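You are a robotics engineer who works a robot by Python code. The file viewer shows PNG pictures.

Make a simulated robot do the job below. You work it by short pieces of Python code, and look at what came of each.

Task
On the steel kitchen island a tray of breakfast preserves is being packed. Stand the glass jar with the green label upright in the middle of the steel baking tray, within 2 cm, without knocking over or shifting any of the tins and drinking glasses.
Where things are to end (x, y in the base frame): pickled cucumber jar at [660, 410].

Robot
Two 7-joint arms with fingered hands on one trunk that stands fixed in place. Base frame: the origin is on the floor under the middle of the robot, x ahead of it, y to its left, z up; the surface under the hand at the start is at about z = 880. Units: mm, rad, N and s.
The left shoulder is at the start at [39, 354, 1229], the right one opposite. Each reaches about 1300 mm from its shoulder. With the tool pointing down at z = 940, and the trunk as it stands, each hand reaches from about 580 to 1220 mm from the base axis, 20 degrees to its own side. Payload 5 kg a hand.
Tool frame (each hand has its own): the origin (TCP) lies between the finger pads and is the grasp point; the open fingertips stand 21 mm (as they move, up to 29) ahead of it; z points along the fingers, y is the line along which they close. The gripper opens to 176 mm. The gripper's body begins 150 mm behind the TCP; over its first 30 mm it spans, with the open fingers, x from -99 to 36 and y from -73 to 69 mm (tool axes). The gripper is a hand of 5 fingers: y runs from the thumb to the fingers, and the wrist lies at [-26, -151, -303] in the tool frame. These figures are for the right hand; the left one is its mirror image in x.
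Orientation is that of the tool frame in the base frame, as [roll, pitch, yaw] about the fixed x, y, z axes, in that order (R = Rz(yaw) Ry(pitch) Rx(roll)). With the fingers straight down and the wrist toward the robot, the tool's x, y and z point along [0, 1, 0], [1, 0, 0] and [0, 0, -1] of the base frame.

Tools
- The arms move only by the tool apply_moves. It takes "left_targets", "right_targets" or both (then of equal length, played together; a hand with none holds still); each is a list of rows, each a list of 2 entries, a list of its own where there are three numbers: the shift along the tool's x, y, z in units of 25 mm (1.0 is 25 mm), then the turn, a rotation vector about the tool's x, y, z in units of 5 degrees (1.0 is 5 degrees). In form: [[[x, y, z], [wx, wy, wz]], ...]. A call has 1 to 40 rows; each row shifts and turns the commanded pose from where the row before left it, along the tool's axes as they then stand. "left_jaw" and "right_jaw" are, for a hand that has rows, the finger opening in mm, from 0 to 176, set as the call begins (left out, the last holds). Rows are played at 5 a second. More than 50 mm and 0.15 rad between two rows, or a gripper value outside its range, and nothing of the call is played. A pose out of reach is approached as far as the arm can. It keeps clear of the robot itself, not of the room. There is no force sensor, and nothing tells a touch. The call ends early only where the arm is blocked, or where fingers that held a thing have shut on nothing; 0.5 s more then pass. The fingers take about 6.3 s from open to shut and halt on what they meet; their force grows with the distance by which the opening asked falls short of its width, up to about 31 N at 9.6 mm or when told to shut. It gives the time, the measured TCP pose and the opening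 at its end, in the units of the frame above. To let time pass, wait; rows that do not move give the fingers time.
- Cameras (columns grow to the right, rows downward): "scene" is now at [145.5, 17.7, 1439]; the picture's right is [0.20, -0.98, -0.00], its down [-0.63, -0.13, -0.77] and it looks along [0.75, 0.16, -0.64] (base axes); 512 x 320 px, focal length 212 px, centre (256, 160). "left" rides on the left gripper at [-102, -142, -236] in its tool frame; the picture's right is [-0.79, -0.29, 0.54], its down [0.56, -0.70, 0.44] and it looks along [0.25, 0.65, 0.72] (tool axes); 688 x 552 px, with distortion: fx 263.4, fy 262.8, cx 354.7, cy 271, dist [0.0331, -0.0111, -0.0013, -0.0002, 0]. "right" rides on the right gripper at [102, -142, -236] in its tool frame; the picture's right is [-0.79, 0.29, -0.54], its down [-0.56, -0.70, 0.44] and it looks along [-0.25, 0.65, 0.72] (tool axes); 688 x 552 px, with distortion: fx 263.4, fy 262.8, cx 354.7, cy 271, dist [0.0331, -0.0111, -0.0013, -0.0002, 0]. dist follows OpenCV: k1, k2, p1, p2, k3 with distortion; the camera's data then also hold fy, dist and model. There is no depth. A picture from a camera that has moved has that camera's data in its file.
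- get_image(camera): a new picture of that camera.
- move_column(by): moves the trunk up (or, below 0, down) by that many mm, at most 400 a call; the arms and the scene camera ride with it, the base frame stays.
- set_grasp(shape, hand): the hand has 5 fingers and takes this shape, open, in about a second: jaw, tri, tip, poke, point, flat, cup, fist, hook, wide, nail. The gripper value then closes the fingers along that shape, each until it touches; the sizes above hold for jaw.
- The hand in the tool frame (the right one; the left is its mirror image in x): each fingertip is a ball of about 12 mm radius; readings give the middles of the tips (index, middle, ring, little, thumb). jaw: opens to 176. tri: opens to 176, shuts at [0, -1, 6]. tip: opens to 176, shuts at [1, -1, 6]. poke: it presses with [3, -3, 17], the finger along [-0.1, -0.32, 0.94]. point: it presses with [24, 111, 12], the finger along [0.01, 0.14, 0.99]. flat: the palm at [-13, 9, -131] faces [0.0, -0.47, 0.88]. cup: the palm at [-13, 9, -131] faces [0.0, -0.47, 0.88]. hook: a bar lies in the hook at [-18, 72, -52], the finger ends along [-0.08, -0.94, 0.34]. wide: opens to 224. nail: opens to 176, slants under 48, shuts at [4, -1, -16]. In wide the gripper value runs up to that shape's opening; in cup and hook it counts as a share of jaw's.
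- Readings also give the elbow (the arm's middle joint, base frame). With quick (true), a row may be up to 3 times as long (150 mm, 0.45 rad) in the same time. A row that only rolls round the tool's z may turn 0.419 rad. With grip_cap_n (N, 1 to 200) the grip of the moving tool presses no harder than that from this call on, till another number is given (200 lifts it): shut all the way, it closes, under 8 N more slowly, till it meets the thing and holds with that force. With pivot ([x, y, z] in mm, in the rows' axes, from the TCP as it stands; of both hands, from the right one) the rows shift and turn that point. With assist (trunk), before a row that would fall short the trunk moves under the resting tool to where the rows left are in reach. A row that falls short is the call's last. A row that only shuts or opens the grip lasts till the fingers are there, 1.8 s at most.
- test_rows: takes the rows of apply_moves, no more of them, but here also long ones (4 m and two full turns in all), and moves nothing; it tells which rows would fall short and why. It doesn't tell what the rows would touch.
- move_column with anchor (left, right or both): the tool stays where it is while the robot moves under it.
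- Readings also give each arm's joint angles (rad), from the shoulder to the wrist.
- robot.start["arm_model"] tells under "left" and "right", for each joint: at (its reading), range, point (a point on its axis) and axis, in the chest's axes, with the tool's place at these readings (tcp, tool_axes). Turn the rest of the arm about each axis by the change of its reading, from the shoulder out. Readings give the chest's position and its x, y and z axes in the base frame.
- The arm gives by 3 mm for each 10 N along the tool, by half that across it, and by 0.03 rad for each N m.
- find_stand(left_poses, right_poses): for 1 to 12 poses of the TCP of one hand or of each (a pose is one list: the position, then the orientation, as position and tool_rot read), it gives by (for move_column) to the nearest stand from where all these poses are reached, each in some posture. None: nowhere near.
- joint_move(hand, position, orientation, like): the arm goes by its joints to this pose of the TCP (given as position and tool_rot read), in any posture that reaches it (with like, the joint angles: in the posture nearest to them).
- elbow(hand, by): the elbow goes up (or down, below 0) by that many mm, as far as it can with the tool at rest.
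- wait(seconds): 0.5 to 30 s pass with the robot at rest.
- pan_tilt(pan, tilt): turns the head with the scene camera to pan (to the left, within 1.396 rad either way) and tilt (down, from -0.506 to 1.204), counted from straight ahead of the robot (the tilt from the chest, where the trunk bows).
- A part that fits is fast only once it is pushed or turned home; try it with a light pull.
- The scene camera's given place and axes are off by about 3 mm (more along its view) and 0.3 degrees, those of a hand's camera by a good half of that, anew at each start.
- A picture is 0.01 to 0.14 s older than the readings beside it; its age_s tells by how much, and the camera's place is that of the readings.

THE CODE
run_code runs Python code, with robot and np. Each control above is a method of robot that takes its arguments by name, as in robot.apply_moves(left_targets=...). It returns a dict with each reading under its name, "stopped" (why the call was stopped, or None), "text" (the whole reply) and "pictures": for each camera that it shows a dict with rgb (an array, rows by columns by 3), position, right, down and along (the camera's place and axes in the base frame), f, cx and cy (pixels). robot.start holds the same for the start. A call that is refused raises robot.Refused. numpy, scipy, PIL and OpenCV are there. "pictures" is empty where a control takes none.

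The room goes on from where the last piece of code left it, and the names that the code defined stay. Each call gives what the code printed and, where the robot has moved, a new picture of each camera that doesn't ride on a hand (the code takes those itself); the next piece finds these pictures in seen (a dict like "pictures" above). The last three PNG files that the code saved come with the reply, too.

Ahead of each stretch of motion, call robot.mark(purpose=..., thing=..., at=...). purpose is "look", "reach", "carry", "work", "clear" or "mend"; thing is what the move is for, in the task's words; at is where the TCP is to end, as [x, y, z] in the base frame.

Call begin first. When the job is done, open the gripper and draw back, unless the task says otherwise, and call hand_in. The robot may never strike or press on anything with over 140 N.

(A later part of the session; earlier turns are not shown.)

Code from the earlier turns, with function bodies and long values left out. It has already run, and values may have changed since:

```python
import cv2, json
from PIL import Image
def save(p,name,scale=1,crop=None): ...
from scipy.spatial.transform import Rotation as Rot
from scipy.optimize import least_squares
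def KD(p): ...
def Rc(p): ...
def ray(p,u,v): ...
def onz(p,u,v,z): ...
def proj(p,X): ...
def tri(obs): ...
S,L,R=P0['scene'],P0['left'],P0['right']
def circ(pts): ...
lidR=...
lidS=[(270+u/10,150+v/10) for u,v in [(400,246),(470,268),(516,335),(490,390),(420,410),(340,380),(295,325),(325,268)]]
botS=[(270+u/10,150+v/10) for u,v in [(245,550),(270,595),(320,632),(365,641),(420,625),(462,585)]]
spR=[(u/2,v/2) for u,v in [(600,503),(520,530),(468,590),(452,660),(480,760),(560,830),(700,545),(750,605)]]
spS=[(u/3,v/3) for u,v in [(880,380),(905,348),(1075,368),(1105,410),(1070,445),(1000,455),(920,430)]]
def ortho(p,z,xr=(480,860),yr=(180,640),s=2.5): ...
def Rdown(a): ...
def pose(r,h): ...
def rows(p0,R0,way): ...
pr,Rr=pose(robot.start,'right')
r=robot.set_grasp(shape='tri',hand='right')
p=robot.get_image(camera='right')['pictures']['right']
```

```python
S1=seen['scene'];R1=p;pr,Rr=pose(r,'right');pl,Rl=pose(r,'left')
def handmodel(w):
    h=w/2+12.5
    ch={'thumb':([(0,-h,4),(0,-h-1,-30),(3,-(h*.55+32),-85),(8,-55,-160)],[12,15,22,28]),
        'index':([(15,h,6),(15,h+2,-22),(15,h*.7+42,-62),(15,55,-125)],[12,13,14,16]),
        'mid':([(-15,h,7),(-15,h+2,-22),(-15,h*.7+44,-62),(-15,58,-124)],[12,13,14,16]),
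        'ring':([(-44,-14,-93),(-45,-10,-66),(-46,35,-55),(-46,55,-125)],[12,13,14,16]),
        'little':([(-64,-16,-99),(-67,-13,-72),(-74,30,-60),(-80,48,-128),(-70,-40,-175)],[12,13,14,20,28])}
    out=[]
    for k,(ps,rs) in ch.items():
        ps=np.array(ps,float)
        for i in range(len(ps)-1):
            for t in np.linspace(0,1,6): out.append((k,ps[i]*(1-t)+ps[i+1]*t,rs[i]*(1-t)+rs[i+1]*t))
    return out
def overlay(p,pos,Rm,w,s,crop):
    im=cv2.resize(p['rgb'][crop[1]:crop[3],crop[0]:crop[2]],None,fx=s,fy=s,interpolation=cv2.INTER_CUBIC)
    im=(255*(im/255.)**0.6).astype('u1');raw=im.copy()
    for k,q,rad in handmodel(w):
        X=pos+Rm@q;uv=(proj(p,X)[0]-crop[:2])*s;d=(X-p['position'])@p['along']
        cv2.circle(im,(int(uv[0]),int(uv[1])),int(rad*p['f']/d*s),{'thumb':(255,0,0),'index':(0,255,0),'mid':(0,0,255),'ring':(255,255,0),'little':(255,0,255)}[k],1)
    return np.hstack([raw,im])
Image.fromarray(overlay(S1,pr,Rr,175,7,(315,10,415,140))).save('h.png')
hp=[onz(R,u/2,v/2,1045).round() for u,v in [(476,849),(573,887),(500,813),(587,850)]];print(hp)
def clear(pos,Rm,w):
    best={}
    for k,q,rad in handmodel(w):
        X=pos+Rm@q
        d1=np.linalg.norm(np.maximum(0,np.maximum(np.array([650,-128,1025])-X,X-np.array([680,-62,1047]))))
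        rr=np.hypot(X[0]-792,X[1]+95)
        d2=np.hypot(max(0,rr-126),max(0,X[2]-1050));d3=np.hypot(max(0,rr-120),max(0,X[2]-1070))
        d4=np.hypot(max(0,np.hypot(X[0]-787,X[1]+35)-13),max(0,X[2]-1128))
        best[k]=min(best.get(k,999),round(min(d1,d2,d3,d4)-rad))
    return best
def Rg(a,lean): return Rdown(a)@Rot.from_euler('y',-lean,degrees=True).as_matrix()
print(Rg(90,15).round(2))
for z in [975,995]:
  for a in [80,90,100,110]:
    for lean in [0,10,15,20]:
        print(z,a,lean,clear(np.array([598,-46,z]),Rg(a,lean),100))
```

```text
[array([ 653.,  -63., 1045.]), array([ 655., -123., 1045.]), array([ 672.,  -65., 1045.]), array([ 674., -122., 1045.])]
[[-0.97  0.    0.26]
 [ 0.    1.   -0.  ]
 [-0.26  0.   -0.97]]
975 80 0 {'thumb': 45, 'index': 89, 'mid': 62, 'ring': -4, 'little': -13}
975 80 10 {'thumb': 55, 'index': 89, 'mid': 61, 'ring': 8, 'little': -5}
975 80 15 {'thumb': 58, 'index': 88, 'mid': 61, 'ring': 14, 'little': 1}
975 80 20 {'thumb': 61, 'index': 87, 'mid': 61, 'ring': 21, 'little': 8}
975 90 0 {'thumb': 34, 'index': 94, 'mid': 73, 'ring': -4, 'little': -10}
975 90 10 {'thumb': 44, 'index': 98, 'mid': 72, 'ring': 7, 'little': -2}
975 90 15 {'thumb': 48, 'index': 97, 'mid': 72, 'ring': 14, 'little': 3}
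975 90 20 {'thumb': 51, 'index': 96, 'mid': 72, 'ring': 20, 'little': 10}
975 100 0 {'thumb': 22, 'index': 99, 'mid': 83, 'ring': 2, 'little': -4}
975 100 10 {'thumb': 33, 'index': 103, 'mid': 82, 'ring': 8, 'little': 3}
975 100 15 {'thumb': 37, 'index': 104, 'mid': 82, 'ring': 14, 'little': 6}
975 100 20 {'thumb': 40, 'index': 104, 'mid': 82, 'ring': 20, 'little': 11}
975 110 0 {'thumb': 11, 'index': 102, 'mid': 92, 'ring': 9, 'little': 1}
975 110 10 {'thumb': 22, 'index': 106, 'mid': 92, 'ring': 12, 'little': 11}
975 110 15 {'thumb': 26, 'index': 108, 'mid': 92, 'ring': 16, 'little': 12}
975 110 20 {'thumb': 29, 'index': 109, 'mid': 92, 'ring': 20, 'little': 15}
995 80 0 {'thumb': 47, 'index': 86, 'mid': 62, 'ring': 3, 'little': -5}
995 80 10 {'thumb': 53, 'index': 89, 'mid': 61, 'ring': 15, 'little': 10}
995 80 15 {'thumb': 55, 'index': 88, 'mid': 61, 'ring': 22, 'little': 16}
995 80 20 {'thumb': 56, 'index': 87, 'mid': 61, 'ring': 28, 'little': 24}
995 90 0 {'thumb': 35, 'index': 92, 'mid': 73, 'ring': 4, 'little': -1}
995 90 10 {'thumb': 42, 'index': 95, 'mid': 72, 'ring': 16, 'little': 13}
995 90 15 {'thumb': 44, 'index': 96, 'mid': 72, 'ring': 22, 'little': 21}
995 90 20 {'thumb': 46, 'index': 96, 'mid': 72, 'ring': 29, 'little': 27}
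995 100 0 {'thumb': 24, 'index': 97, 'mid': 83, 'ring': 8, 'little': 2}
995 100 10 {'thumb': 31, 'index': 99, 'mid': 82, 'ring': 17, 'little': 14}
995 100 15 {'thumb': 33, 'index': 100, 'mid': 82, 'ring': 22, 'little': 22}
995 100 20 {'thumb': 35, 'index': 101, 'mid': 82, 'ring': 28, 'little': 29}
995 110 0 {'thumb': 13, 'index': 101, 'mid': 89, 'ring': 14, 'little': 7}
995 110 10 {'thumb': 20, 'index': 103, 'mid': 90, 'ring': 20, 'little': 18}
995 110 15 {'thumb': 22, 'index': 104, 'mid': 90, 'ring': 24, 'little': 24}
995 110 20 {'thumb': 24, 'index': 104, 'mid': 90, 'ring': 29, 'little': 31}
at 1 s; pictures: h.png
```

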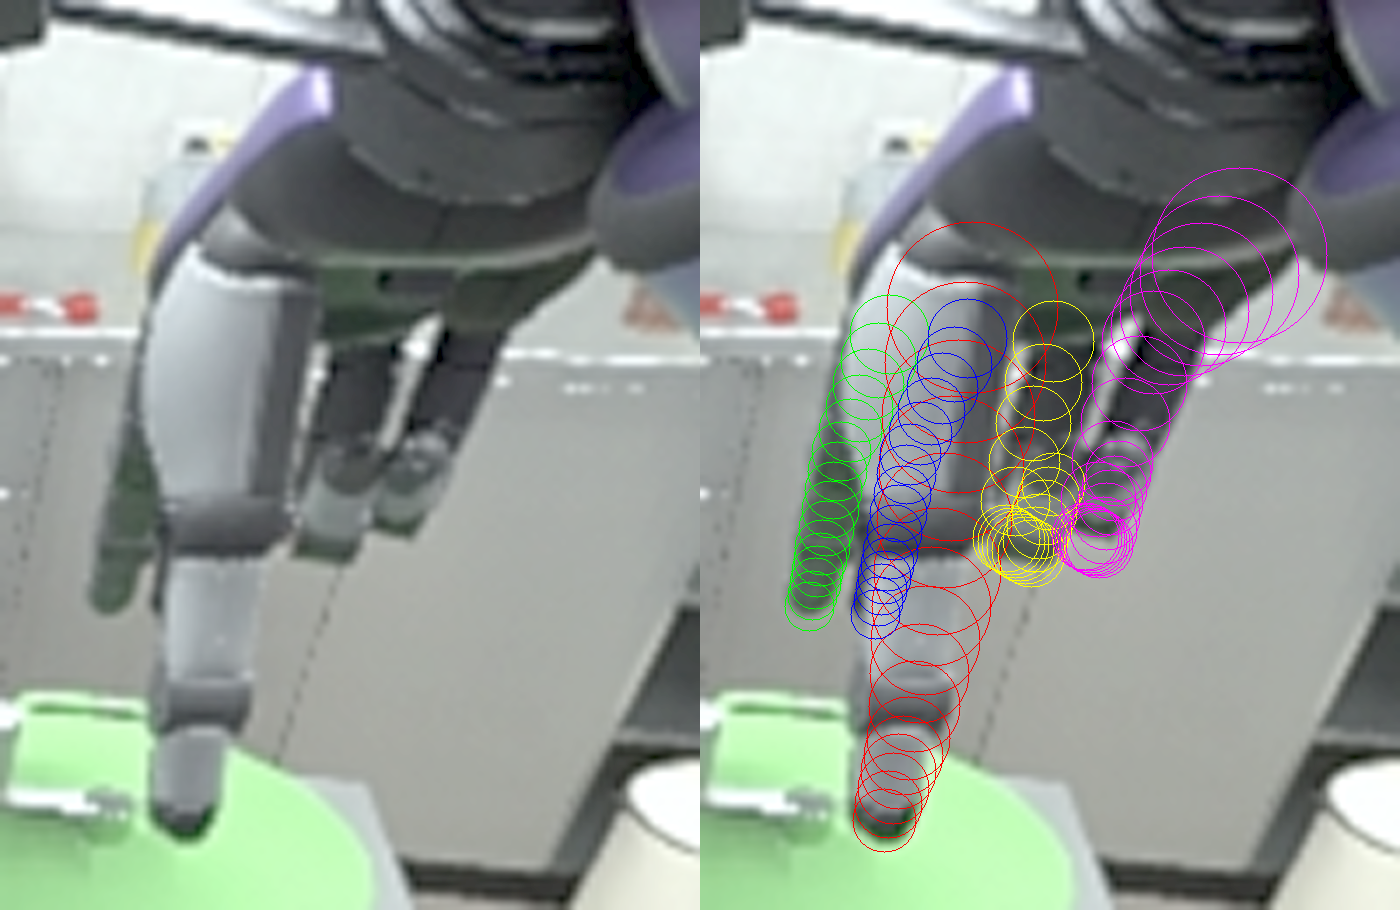

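```python
from scipy.interpolate import PchipInterpolator, CubicSpline
def prof(n,f=0.25):
    t=(np.arange(n)+.5)/n;v=np.minimum(1,np.minimum(t,1-t)/f);v=np.sin(v*np.pi/2);return np.cumsum(v)/v.sum()
def bez(P,s):
    P=np.array(P,float)
    while len(P)>1:P=P[:-1]*(1-s)+P[1:]*s
    return P[0]
def mx(rw): return max(np.linalg.norm(a)*25 for a,b in rw),max(np.radians(np.linalg.norm(b)*5) for a,b in rw)
print('LR eggs',tri([(L,1030/2,362/2),(R,305/2,426/2)]),tri([(L,1106/2,309/2),(R,381/2,473/2)]),'probe tip',tri([(L,681/2,450/2),(R,141/2,93/2)]),'corner',tri([(L,1097/2,425/2),(R,186/2,477/2)]))
n=20;ss=prof(n)
pre=np.array([588,-48,1055.])
wayR=[(bez([pr,[700,-100,1190],[560,-58,1180],pre],s),Rg(105*s,12*s)) for s in ss]
wayL=[(pl+(np.array([685,690,1115])-pl)*s,Rdown(-25*s)) for s in ss]
for i,(q,Rm) in enumerate(wayR):
    w=max(105,175-28*0.2*i)
    print(i,q.round(),clear(q,Rm,w))
rR=rows(pr,Rr,wayR);rL=rows(pl,Rl,wayL);print(mx(rR),mx(rL))
print(robot.test_rows(right_targets=rR+rows(*wayR[-1],[([597,-46,975],Rg(105,12))]),left_targets=rL+[[[0,0,0],[0,0,0]]])['text'])
```

```text
LR eggs (array([894.4, 222.3, 905. ]), [np.float64(2.7), np.float64(2.7)]) (array([894.5, 152.8, 905.4]), [np.float64(2.1), np.float64(2.1)]) probe tip (array([1123.4,  566.9,  894.1]), [np.float64(3.3), np.float64(3.3)]) corner (array([798.5, 236.3, 914. ]), [np.float64(4.2), np.float64(4.2)])
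0 [ 756. -101. 1158.] {'thumb': 73, 'index': 63, 'mid': 69, 'ring': 116, 'little': 134}
1 [ 751. -101. 1160.] {'thumb': 76, 'index': 55, 'mid': 71, 'ring': 116, 'little': 137}
2 [ 742. -100. 1164.] {'thumb': 81, 'index': 43, 'mid': 64, 'ring': 116, 'little': 140}
3 [ 730.  -99. 1168.] {'thumb': 87, 'index': 30, 'mid': 51, 'ring': 115, 'little': 139}
4 [ 716.  -96. 1171.] {'thumb': 94, 'index': 25, 'mid': 39, 'ring': 114, 'little': 136}
5 [ 701.  -94. 1173.] {'thumb': 99, 'index': 26, 'mid': 31, 'ring': 113, 'little': 132}
6 [ 686.  -90. 1173.] {'thumb': 104, 'index': 34, 'mid': 32, 'ring': 112, 'little': 129}
7 [ 670.  -86. 1172.] {'thumb': 107, 'index': 52, 'mid': 39, 'ring': 113, 'little': 125}
8 [ 655.  -82. 1169.] {'thumb': 110, 'index': 72, 'mid': 53, 'ring': 114, 'little': 122}
9 [ 641.  -78. 1165.] {'thumb': 110, 'index': 79, 'mid': 70, 'ring': 117, 'little': 119}
10 [ 627.  -74. 1159.] {'thumb': 109, 'index': 82, 'mid': 74, 'ring': 121, 'little': 118}
11 [ 615.  -69. 1151.] {'thumb': 106, 'index': 87, 'mid': 73, 'ring': 125, 'little': 117}
12 [ 604.  -65. 1141.] {'thumb': 100, 'index': 94, 'mid': 75, 'ring': 122, 'little': 117}
13 [ 595.  -61. 1130.] {'thumb': 92, 'index': 101, 'mid': 79, 'ring': 115, 'little': 118}
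14 [ 589.  -57. 1116.] {'thumb': 81, 'index': 104, 'mid': 85, 'ring': 108, 'little': 107}
15 [ 585.  -54. 1099.] {'thumb': 68, 'index': 105, 'mid': 89, 'ring': 100, 'little': 96}
16 [ 584.  -51. 1083.] {'thumb': 54, 'index': 105, 'mid': 89, 'ring': 91, 'little': 86}
17 [ 586.  -49. 1068.] {'thumb': 42, 'index': 105, 'mid': 90, 'ring': 80, 'little': 77}
18 [ 587.  -48. 1059.] {'thumb': 35, 'index': 105, 'mid': 91, 'ring': 72, 'little': 69}
19 [ 588.  -48. 1055.] {'thumb': 33, 'index': 105, 'mid': 91, 'ring': 70, 'little': 66}
(np.float64(16.8556915846143), np.float64(0.11252205200235837)) (np.float64(10.226440766252821), np.float64(0.026617877574682265))
every row is in reach
left fingertips at the last pose, as now bent (base frame): [[769.0, 638.0, 1110.0], [782.0, 666.0, 1109.0], [795.0, 691.0, 1116.0], [804.0, 717.0, 1148.0], [592.0, 733.0, 1112.0]]
right fingertips at the last pose, as now bent (base frame): [[558.0, 46.0, 966.0], [586.0, 55.0, 971.0], [622.0, -52.0, 1076.0], [641.0, -51.0, 1085.0], [623.0, -143.0, 971.0]]
at 1 s; pictures: scene
```

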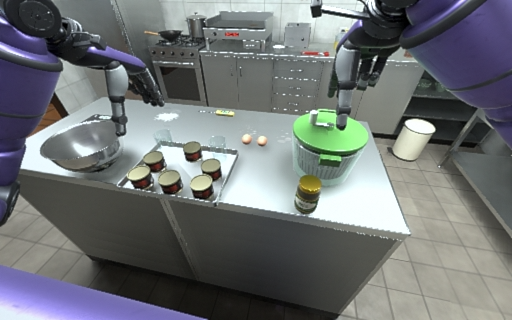

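```python
n=17;ss=prof(n)
wayR=[(bez([pr,[700,-100,1190],[570,-58,1180],pre],s),Rg(105*s,12*s)) for s in ss]
wayL=[(pl+(np.array([685,690,1115])-pl)*s,Rdown(-25*s)) for s in ss]
rR=rows(pr,Rr,wayR);rL=rows(pl,Rl,wayL);print(mx(rR),mx(rL))
robot.mark(purpose='reach',thing='glass jar with the green label',at=pre.tolist())
r=robot.apply_moves(right_targets=rR,left_targets=rL,right_jaw=102)
print(r['text'])
cmdR=wayR[-1];cmdL=wayL[-1]
P2={c:robot.get_image(camera=c)['pictures'][c] for c in ['scene','left','right']}
save(P2['scene'],'s.png',3);save(P2['left'],'l.png',2);save(P2['right'],'r.png',2)
```

```text
(np.float64(20.144538995608674), np.float64(0.132317161669968)) (np.float64(12.025528077634215), np.float64(0.03130062955996192))
t: 5.4
left_position: [684.5, 690.8, 1116.9]
left_tool_rot: [3.14, -0.001, 1.14]
left_width: 175.6
left_shape: jaw
left_fingertips: [[-11.1, 100.0, 6.1], [19.6, 100.5, 6.7], [48.5, 100.9, 1.0], [74.9, 98.2, -31.8], [0.4, -100.7, 3.9]]
left_joint angles: [0.838, 1.194, -0.058, 1.721, 1.463, -1.67, -0.159]
left_elbow: [192.7, 816.4, 1118.9]
right_position: [586.2, -47.9, 1056.4]
right_tool_rot: [3.138, 0.213, -2.88]
right_width: 102.0
right_shape: tri
right_fingertips: [[14.6, 63.0, 6.8], [-15.5, 63.7, 6.9], [-43.6, -12.0, -97.8], [-63.6, -13.5, -108.5], [0.2, -64.8, 5.2]]
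right_joint angles: [1.326, 0.517, -0.878, 2.033, 1.623, -1.489, -0.48]
right_elbow: [469.4, -574.7, 1109.0]
left joints allow a turn about the tool's z of: [1.222, -1.396]
right joints allow a turn about the tool's z of: [2.967, -2.793]
trunk travel left (down, up): [-388.0, 413.0]
chest position: [37.0, 0.8, 1229.4]
chest axes: [[0.9959, -0.0002, -0.0905], [0.0002, 1.0, -0.0002], [0.0905, 0.0002, 0.9959]]
head pan, tilt: [0.206, 0.679]
at 5 s; pictures: scene, s.png, l.png, r.png
```

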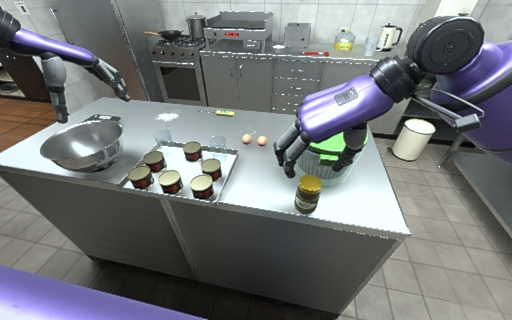

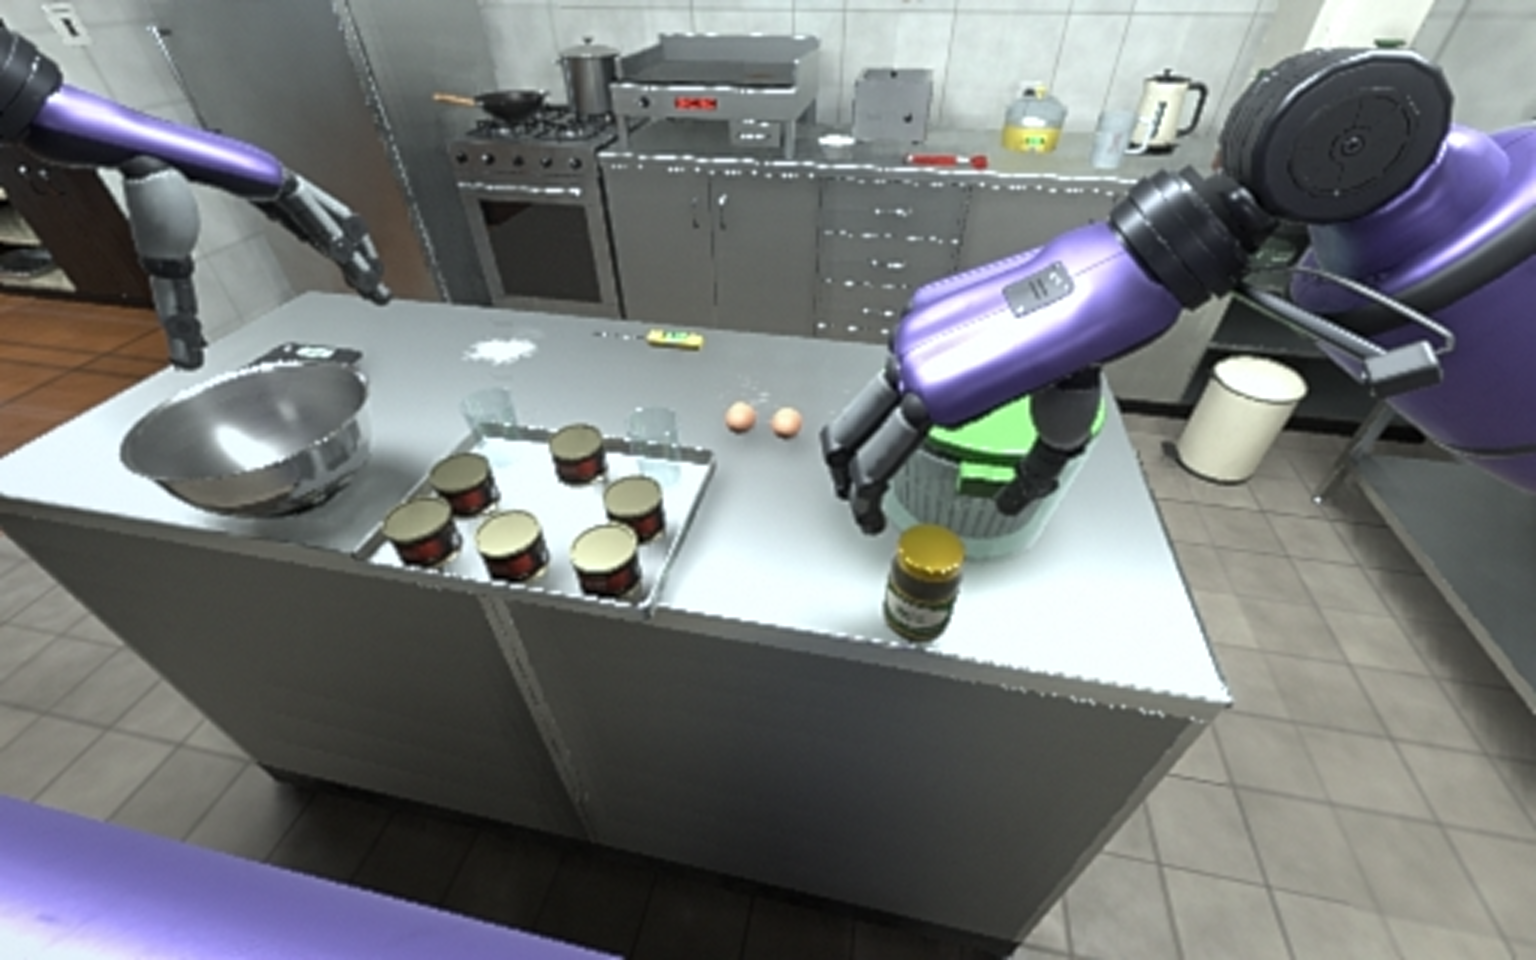

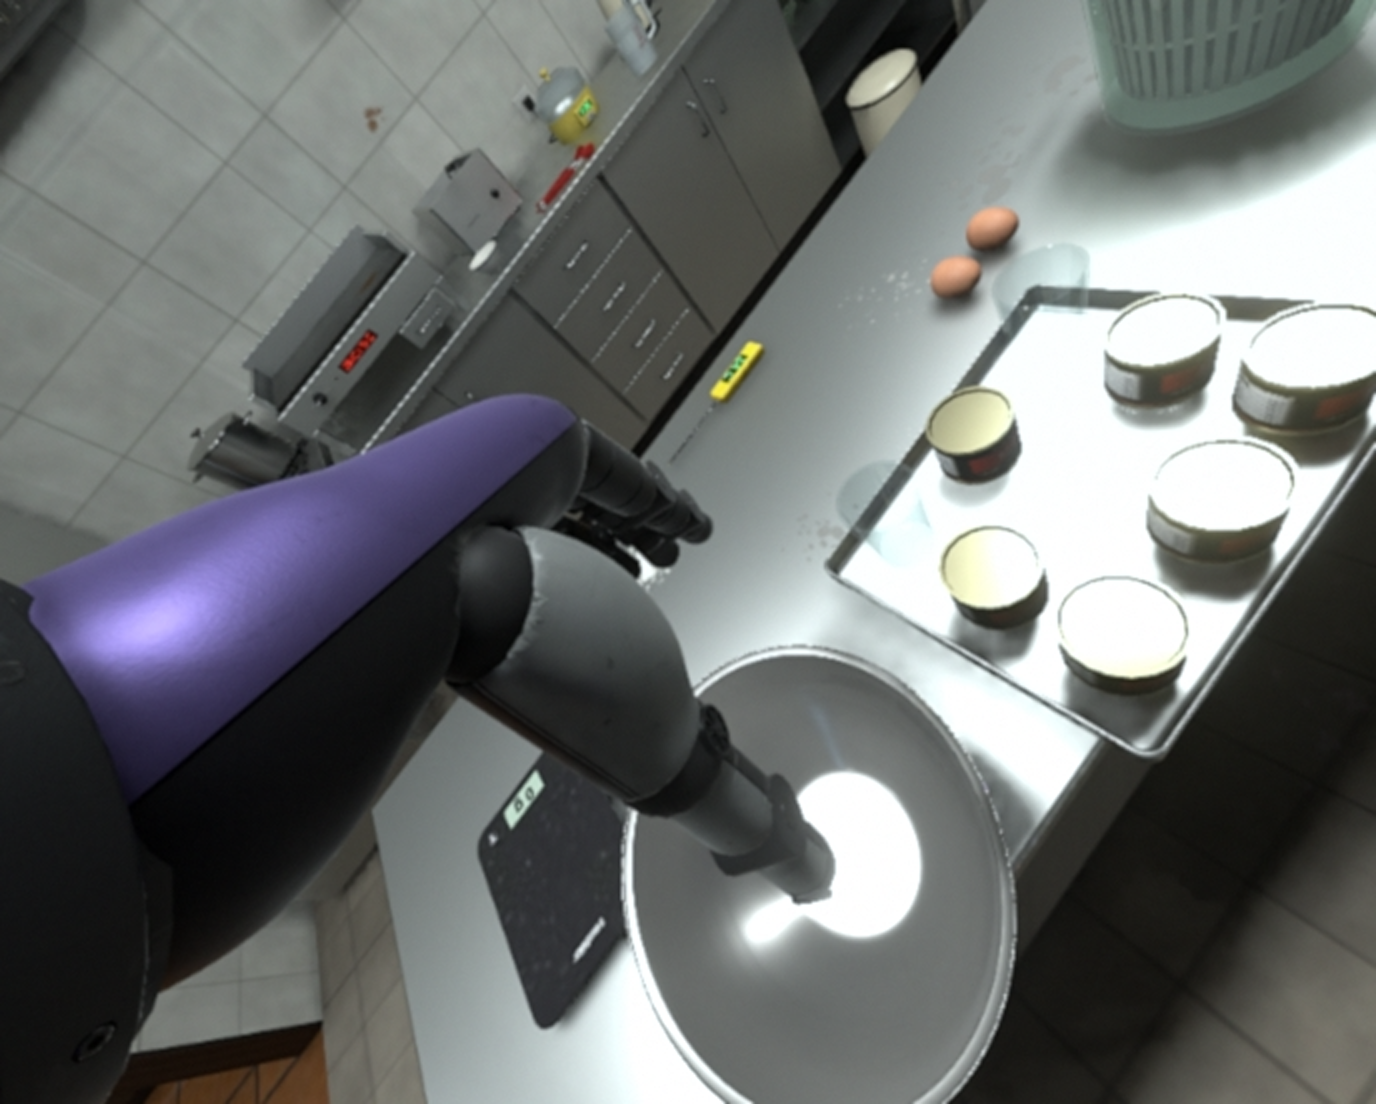

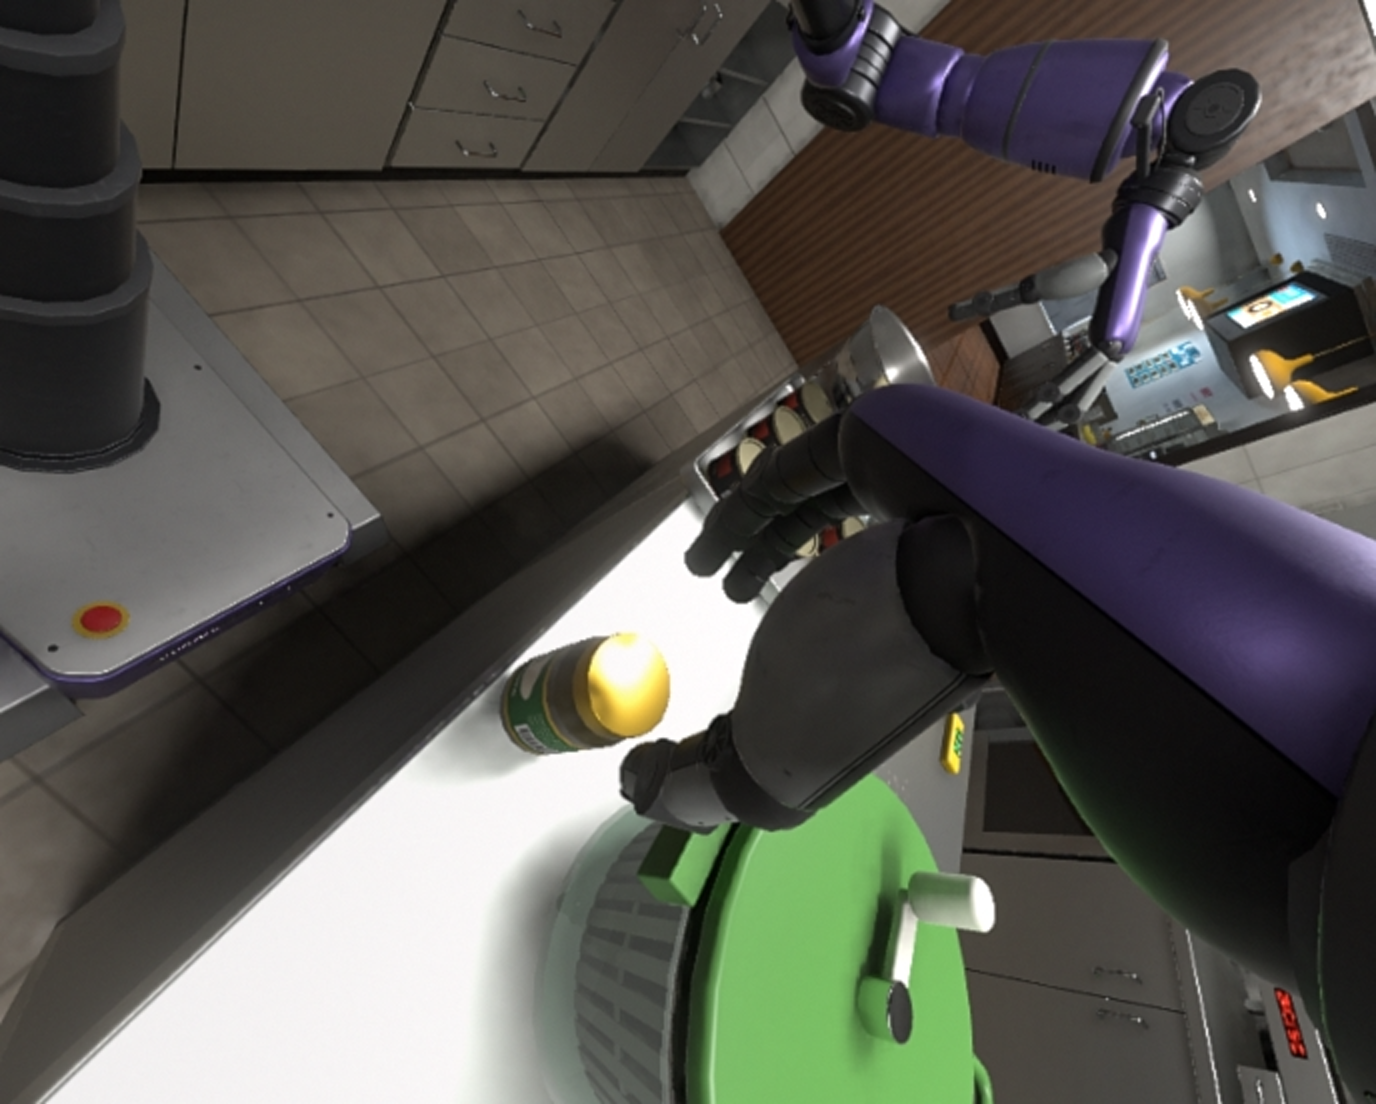

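```python
R2=P2['right'];S2=P2['scene'];L2=P2['left']
print('lid',tri([(R2,629/2,685/2),(R,358/2,955/2)]),tri([(R2,629/2,685/2),(S,930/3,547/3)]))
print('handle',tri([(R2,669/2,878/2),(R,573/2,887/2)]),tri([(R2,669/2,878/2),(S,270+712/10,150+112/10)]))
def rings(p,c,prof_,s,crop,g=1):
    im=cv2.resize(p['rgb'][crop[1]:crop[3],crop[0]:crop[2]],None,fx=s,fy=s,interpolation=cv2.INTER_CUBIC)
    im=(255*(im/255.)**g).astype('u1');raw=im.copy()
    t=np.linspace(0,2*np.pi,80)
    for z,rad in prof_:
        uv=(proj(p,np.c_[c[0]+rad*np.cos(t),c[1]+rad*np.sin(t),np.full(80,z)])-crop[:2])*s
        cv2.polylines(im,[uv.round().astype('i4')],True,(255,0,0),1)
    return np.hstack([raw,im])
jp=[(998,31),(984,31),(975,35),(886,35)]
Image.fromarray(rings(R2,(598,-46),jp,8,(240,300,350,395))).save('a.png')
Image.fromarray(rings(S2,(598,-46),jp,14,(285,165,335,220))).save('b.png')
```

```text
lid (array([597. , -46.3, 982.7]), [np.float64(1.8), np.float64(1.8)]) (array([598.8, -48.9, 991.2]), [np.float64(4.3), np.float64(4.3)])
handle (array([ 656.8, -127.6, 1032.8]), [np.float64(0.4), np.float64(0.4)]) (array([ 654.9, -128.8, 1040.3]), [np.float64(3.1), np.float64(3.1)])
at 5 s; pictures: a.png, b.png
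```

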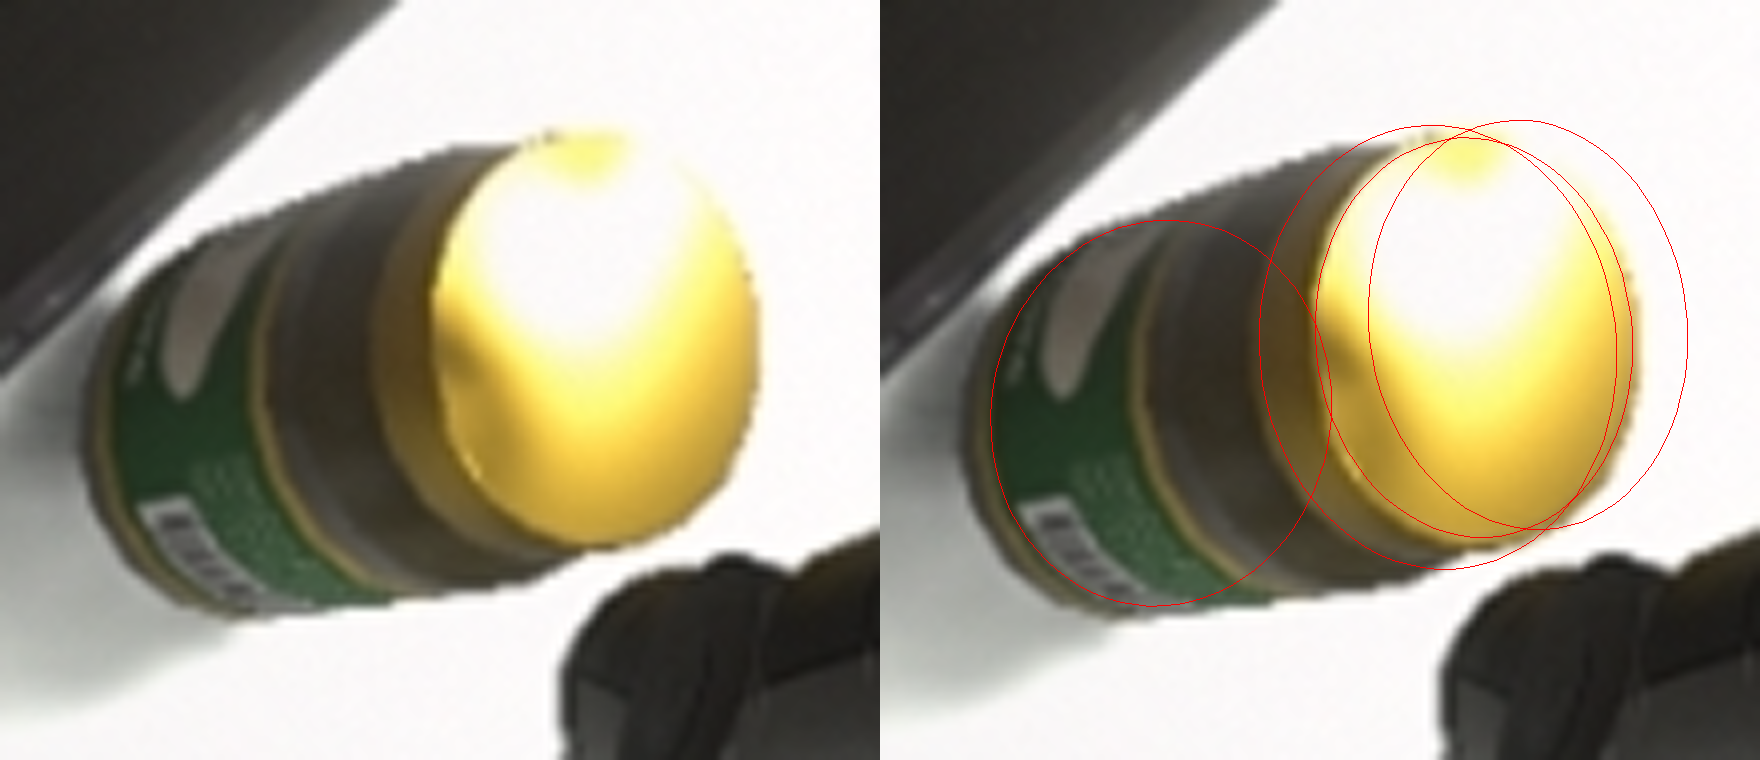

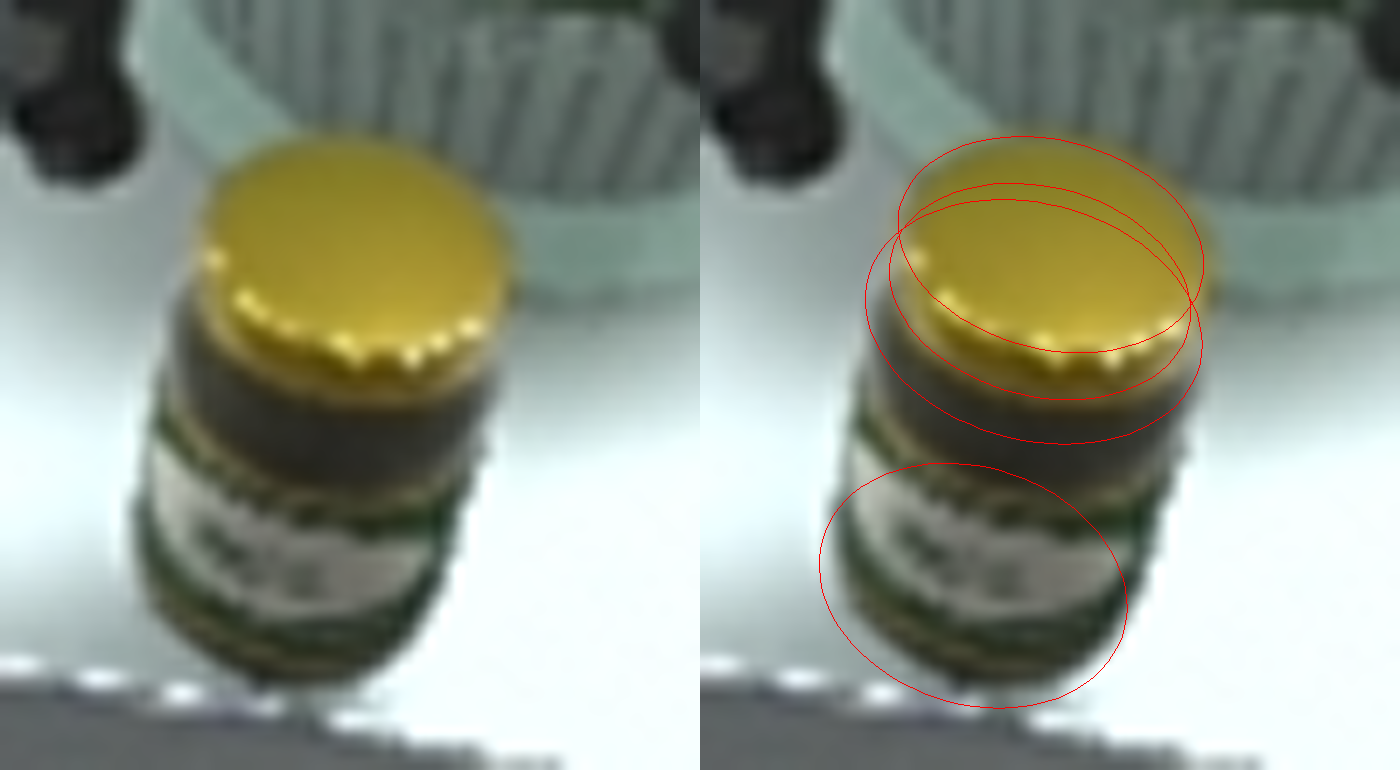

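```python
views={'S':(S,'s'),'S2':(S2,'s'),'L':(L,'l'),'L2':(L2,'l'),'R':(R,'r'),'R1':(R1,'r'),'R2':(R2,'r')}
sc={'S':3,'S2':3}
pts={
'egg1':{'S':(740,417),'S2':(740,417),'L':(1030,362),'R':(305,426),'R1':(302,424),'L2':(956,277)},
'egg2':{'S':(786,422),'S2':(786,422),'L':(1106,309),'R':(381,473),'R1':(379,471),'L2':(992,228)},
'knob':{'S':(941,335),'R':(598,577),'R1':(596,576),'R2':(983,903)},
'hub':{'R':(650,642),'R1':(648,641),'R2':(898,1011)},
'disp':{'S':(676,336),'L':(776,367),'R':(307,203),'R1':(304,200),'L2':(736,368)},
'handle':{'S':(1023,483),'R':(573,887),'R1':(571,886),'R2':(669,878)},
'corner':{'S':(713,452),'L':(1097,425),'R':(186,477),'R1':(183,475),'L2':(1033,287)},
'cornernl':{'S':(353,555),'L':(884,1004),'L2':(1153,755)},
'grill':{'S':(696,103),'L':(484,186),'L2':(358,351)},
'oil':{'S2':(1034,141),'L2':(586,108),'R':(901,229),'R1':(899,226)},
'toastknob':{'S':(908,118),'L':(661,9),'L2':(495,193),'R':(817,110)},
'bowlw':{'S':(836,140),'L':(626,94),'L2':(483,256),'R':(736,76)},
'tinfar':{'S':(576,441),'L':(923,575),'L2':(970,421)},
'tinleft':{'S':(459,472),'L':(851,749),'L2':(990,568)},
}
lidR2=[(240+u/8,300+v/8) for u,v in [(580,130),(700,185),(750,275),(760,360),(728,470),(660,535),(595,549),(500,505),(450,425),(433,320),(455,220),(510,152)]]
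botR2=[(240+u/8,300+v/8) for u,v in [(105,325),(80,430),(98,520),(150,587),(215,615)]]
def adj(p,d):
    q=dict(p);M=Rc(p)@Rot.from_rotvec(d[3:]).as_matrix();q['position']=p['position']+Rc(p)@d[:3];q['right'],q['down'],q['along']=M.T;return q
names=list(pts);vn=list(views)
X0=np.array([tri([(views[k][0],u/sc.get(k,2),v/sc.get(k,2)) for k,(u,v) in pts[nm].items()])[0] for nm in names])
sig={'s':np.r_[3,3,5,[np.radians(.3)]*3],'l':np.r_[2,2,3,[np.radians(.2)]*3],'r':np.r_[2,2,3,[np.radians(.2)]*3]}
sv=np.r_[.7,.7,.7,.002,.002,.002]
def unpack(x):
    m={c:x[i*6:i*6+6]*sig[c] for i,c in enumerate('slr')}
    V={k:adj(views[k][0],m[views[k][1]]+x[18+i*6:24+i*6]*sv) for i,k in enumerate(vn)}
    o=18+6*len(vn);return m,V,x[o:o+4],x[o+4:].reshape(-1,3),o
def res(x):
    m,V,lid,X,o=unpack(x);e=list(x[:o])
    for nm,Xi in zip(names,X):
        for k,(u,v) in pts[nm].items(): e+=list((proj(V[k],Xi)[0]-np.array([u,v])/sc.get(k,2))/0.5)
    for k,c in [('R',lidR),('S',lidS),('R2',lidR2)]:
        for u,v in c: e.append((np.linalg.norm(onz(V[k],u,v,lid[2])[:2]-lid[:2])-lid[3])/(1.5 if k=='S' else .7))
    return np.array(e)
sol=least_squares(res,np.r_[np.zeros(18+6*len(vn)),598,-46,990,32,X0.ravel()],loss='soft_l1',x_scale='jac')
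m,V,lid,X,o=unpack(sol.x);print('rms',np.sqrt((sol.fun**2).mean()));print({c:(v[:3].round(1),np.degrees(v[3:]).round(2)) for c,v in m.items()});print('lid',lid.round(1))
for nm,Xi in zip(names,X):print(nm,Xi.round(1))
for z in [875,880,885]:
    print(z,circ([onz(V['S'],u,v,z) for u,v in botS]),circ([onz(V['R2'],u,v,z) for u,v in botR2]))
    print('  edge',[onz(V['R'],u/2,v/2,z)[:2].round() for u,v in [(0,905),(280,1003),(590,1100),(750,840)]],[onz(V['S'],u/3,v/3,z)[:2].round() for u,v in [(700,612),(1230,703)]],[onz(V['L'],u/2,v/2,z)[:2].round() for u,v in [(850,955),(700,1022)]],[onz(V['R2'],u/2,v/2,z)[:2].round() for u,v in [(42,1103),(600,578)]])
```

```text
rms 0.5005031103242154
{'s': (array([1. , 2.6, 0.3]), array([-0.26, -0.13,  0.04])), 'l': (array([-0.6, -4.3,  1. ]), array([ 0.1 , -0.05,  0.01])), 'r': (array([0.6, 0.1, 1.1]), array([-0.11,  0.1 , -0.08]))}
lid [597.4 -48.8 990.1  31.8]
egg1 [897.1 220.2 904.5]
egg2 [897.2 150.7 905. ]
knob [ 794.5  -39.1 1114.8]
hub [ 797.8  -99.  1073.9]
disp [1129.   398.4  903.1]
handle [ 656.3 -128.1 1035.8]
corner [802.5 234.6 912.1]
cornernl [532.8 581.3 911.8]
grill [2503.5  758.9 1035.3]
oil [2675.8 -371.2  929.6]
toastknob [2722.9   57.6  976. ]
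bowlw [2515.6  281.3  936.9]
tinfar [755.  407.4 936.8]
tinleft [666.5 522.8 935.5]
875 (array([605.7, -49.4]), np.float64(35.2), np.float64(0.77)) (array([600.4, -44.8]), np.float64(36.4), np.float64(0.14))
  edge [array([557., 124.]), array([557., -34.]), array([ 560., -262.]), array([ 773., -352.])] [array([562., 184.]), array([ 560., -350.])] [array([561., 606.]), array([560., 745.])] [array([ 559., -302.]), array([557.,  67.])]
880 (array([601.6, -48.9]), np.float64(34.9), np.float64(0.76)) (array([598.9, -47.1]), np.float64(35.9), np.float64(0.14))
  edge [array([557., 123.]), array([557., -33.]), array([ 561., -260.]), array([ 772., -348.])] [array([558., 182.]), array([ 556., -347.])] [array([561., 604.]), array([560., 741.])] [array([ 558., -301.]), array([556.,  63.])]
885 (array([597.5, -48.3]), np.float64(34.6), np.float64(0.75)) (array([597.4, -49.4]), np.float64(35.5), np.float64(0.14))
  edge [array([558., 122.]), array([558., -33.]), array([ 561., -257.]), array([ 770., -345.])] [array([555., 181.]), array([ 552., -343.])] [array([561., 602.]), array([560., 738.])] [array([ 557., -300.]), array([555.,  60.])]
at 5 s; pictures: none, as the robot has not moved
```

```python
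G=np.array([597.5,-48.2,962.]);RG=Rg(105,12)
print(robot.test_rows(right_targets=rows(*cmdR,[(G,RG),(G+[-10,20,100],RG),([660,410,1065],Rg(99,12)),([660,410,964],Rg(99,12))]))['text'])
way=[(bez([cmdR[0],[590,-48,985],G],s),RG) for s in prof(8,.4)]
robot.mark(purpose='reach',thing='glass jar with the green label',at=G.tolist())
r=robot.apply_moves(right_targets=rows(*cmdR,way));cmdR=way[-1]
def brief(r):
    for k in ['stopped','t','right_position','right_tool_rot','right_width','right_fingertips','right_joint angles','right_elbow','left_position']: print(k,r.get(k))
brief(r)
def shots(): return {c:adj(robot.get_image(camera=c)['pictures'][c],m[c[0]]) for c in ['scene','left','right']}
P3=shots()
jp=[(990,31.7),(975,31.7),(962,35),(883,35)]
Image.fromarray(rings(P3['right'],(598,-48),jp,4,(230,240,460,500),.7)).save('a.png')
Image.fromarray(rings(P3['scene'],(598,-48),jp,7,(255,110,385,225),.7)).save('b.png')
```

```text
every row is in reach
right fingertips at the last pose, as now bent (base frame): [[636.0, 471.0, 955.0], [665.0, 475.0, 962.0], [682.0, 402.0, 1069.0], [700.0, 403.0, 1084.0], [670.0, 346.0, 959.0]]
stopped None
t 7.4
right_position [597.0, -47.2, 961.9]
right_tool_rot [3.136, 0.212, -2.88]
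right_width 102.0
right_fingertips [[14.6, 63.0, 6.8], [-15.5, 63.7, 6.9], [-43.6, -12.0, -97.8], [-63.6, -13.5, -108.5], [0.2, -64.8, 5.2]]
right_joint angles [1.203, 0.555, -0.942, 2.044, 1.522, -1.4, -0.565]
right_elbow [443.7, -593.3, 1059.5]
left_position [684.7, 690.6, 1116.8]
at 7 s; pictures: scene, a.png, b.png
```

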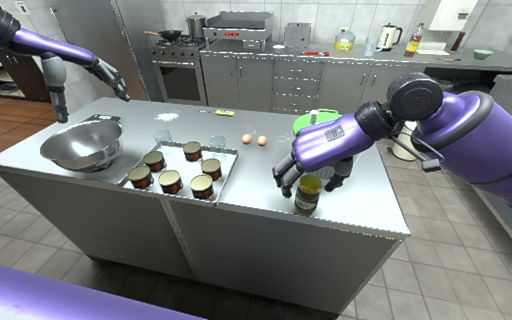

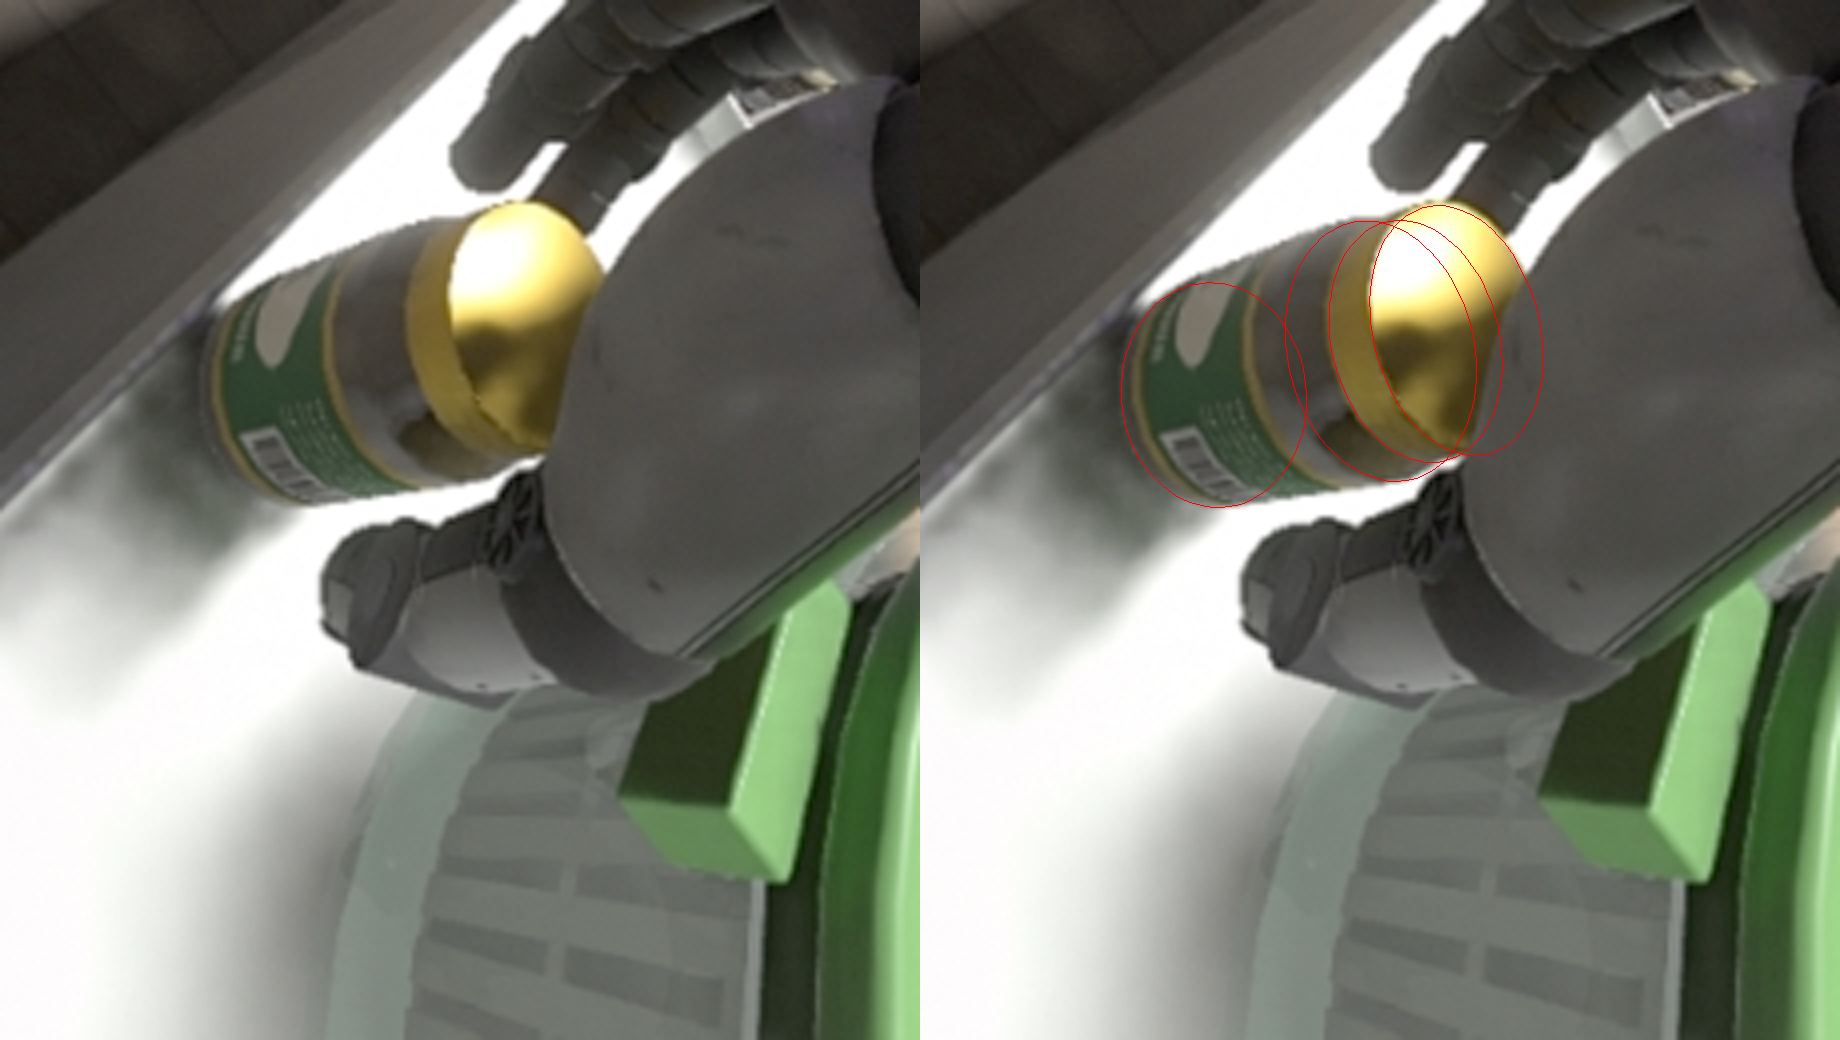

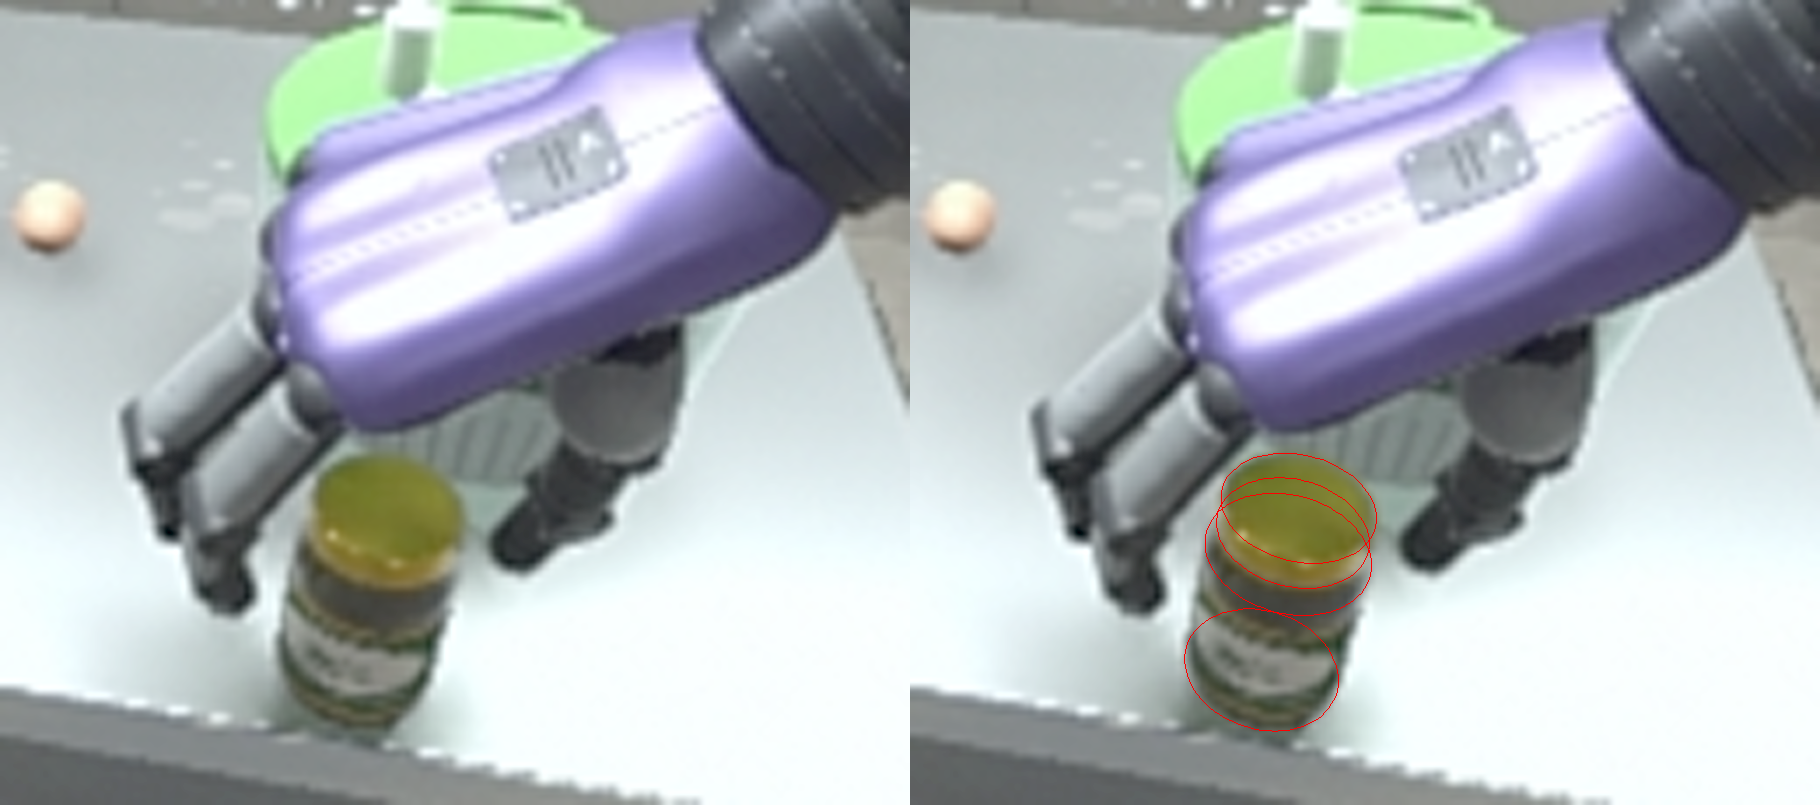

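```python
Z=[[0,0,0],[0,0,0]]
r=robot.apply_moves(right_targets=[Z],right_jaw=48);brief(r)
P4=shots();pg,Rgm=pose(r,'right')
Image.fromarray(rings(P4['right'],(598,-48),jp,5,(250,250,420,430),.7)).save('a.png')
Image.fromarray(rings(P4['scene'],(598,-48),jp,7,(255,110,385,225),.7)).save('b.png')
```

```text
stopped None
t 8.9
right_position [597.0, -47.2, 961.5]
right_tool_rot [3.136, 0.212, -2.88]
right_width 59.1
right_fingertips [[14.5, 40.8, 7.6], [-16.7, 39.6, 6.0], [-43.5, -11.6, -105.5], [-63.0, -13.2, -115.4], [-0.1, -47.6, 4.9]]
right_joint angles [1.203, 0.555, -0.942, 2.044, 1.524, -1.4, -0.565]
right_elbow [445.4, -592.8, 1057.3]
left_position [684.8, 690.6, 1116.7]
at 9 s; pictures: scene, a.png, b.png
```

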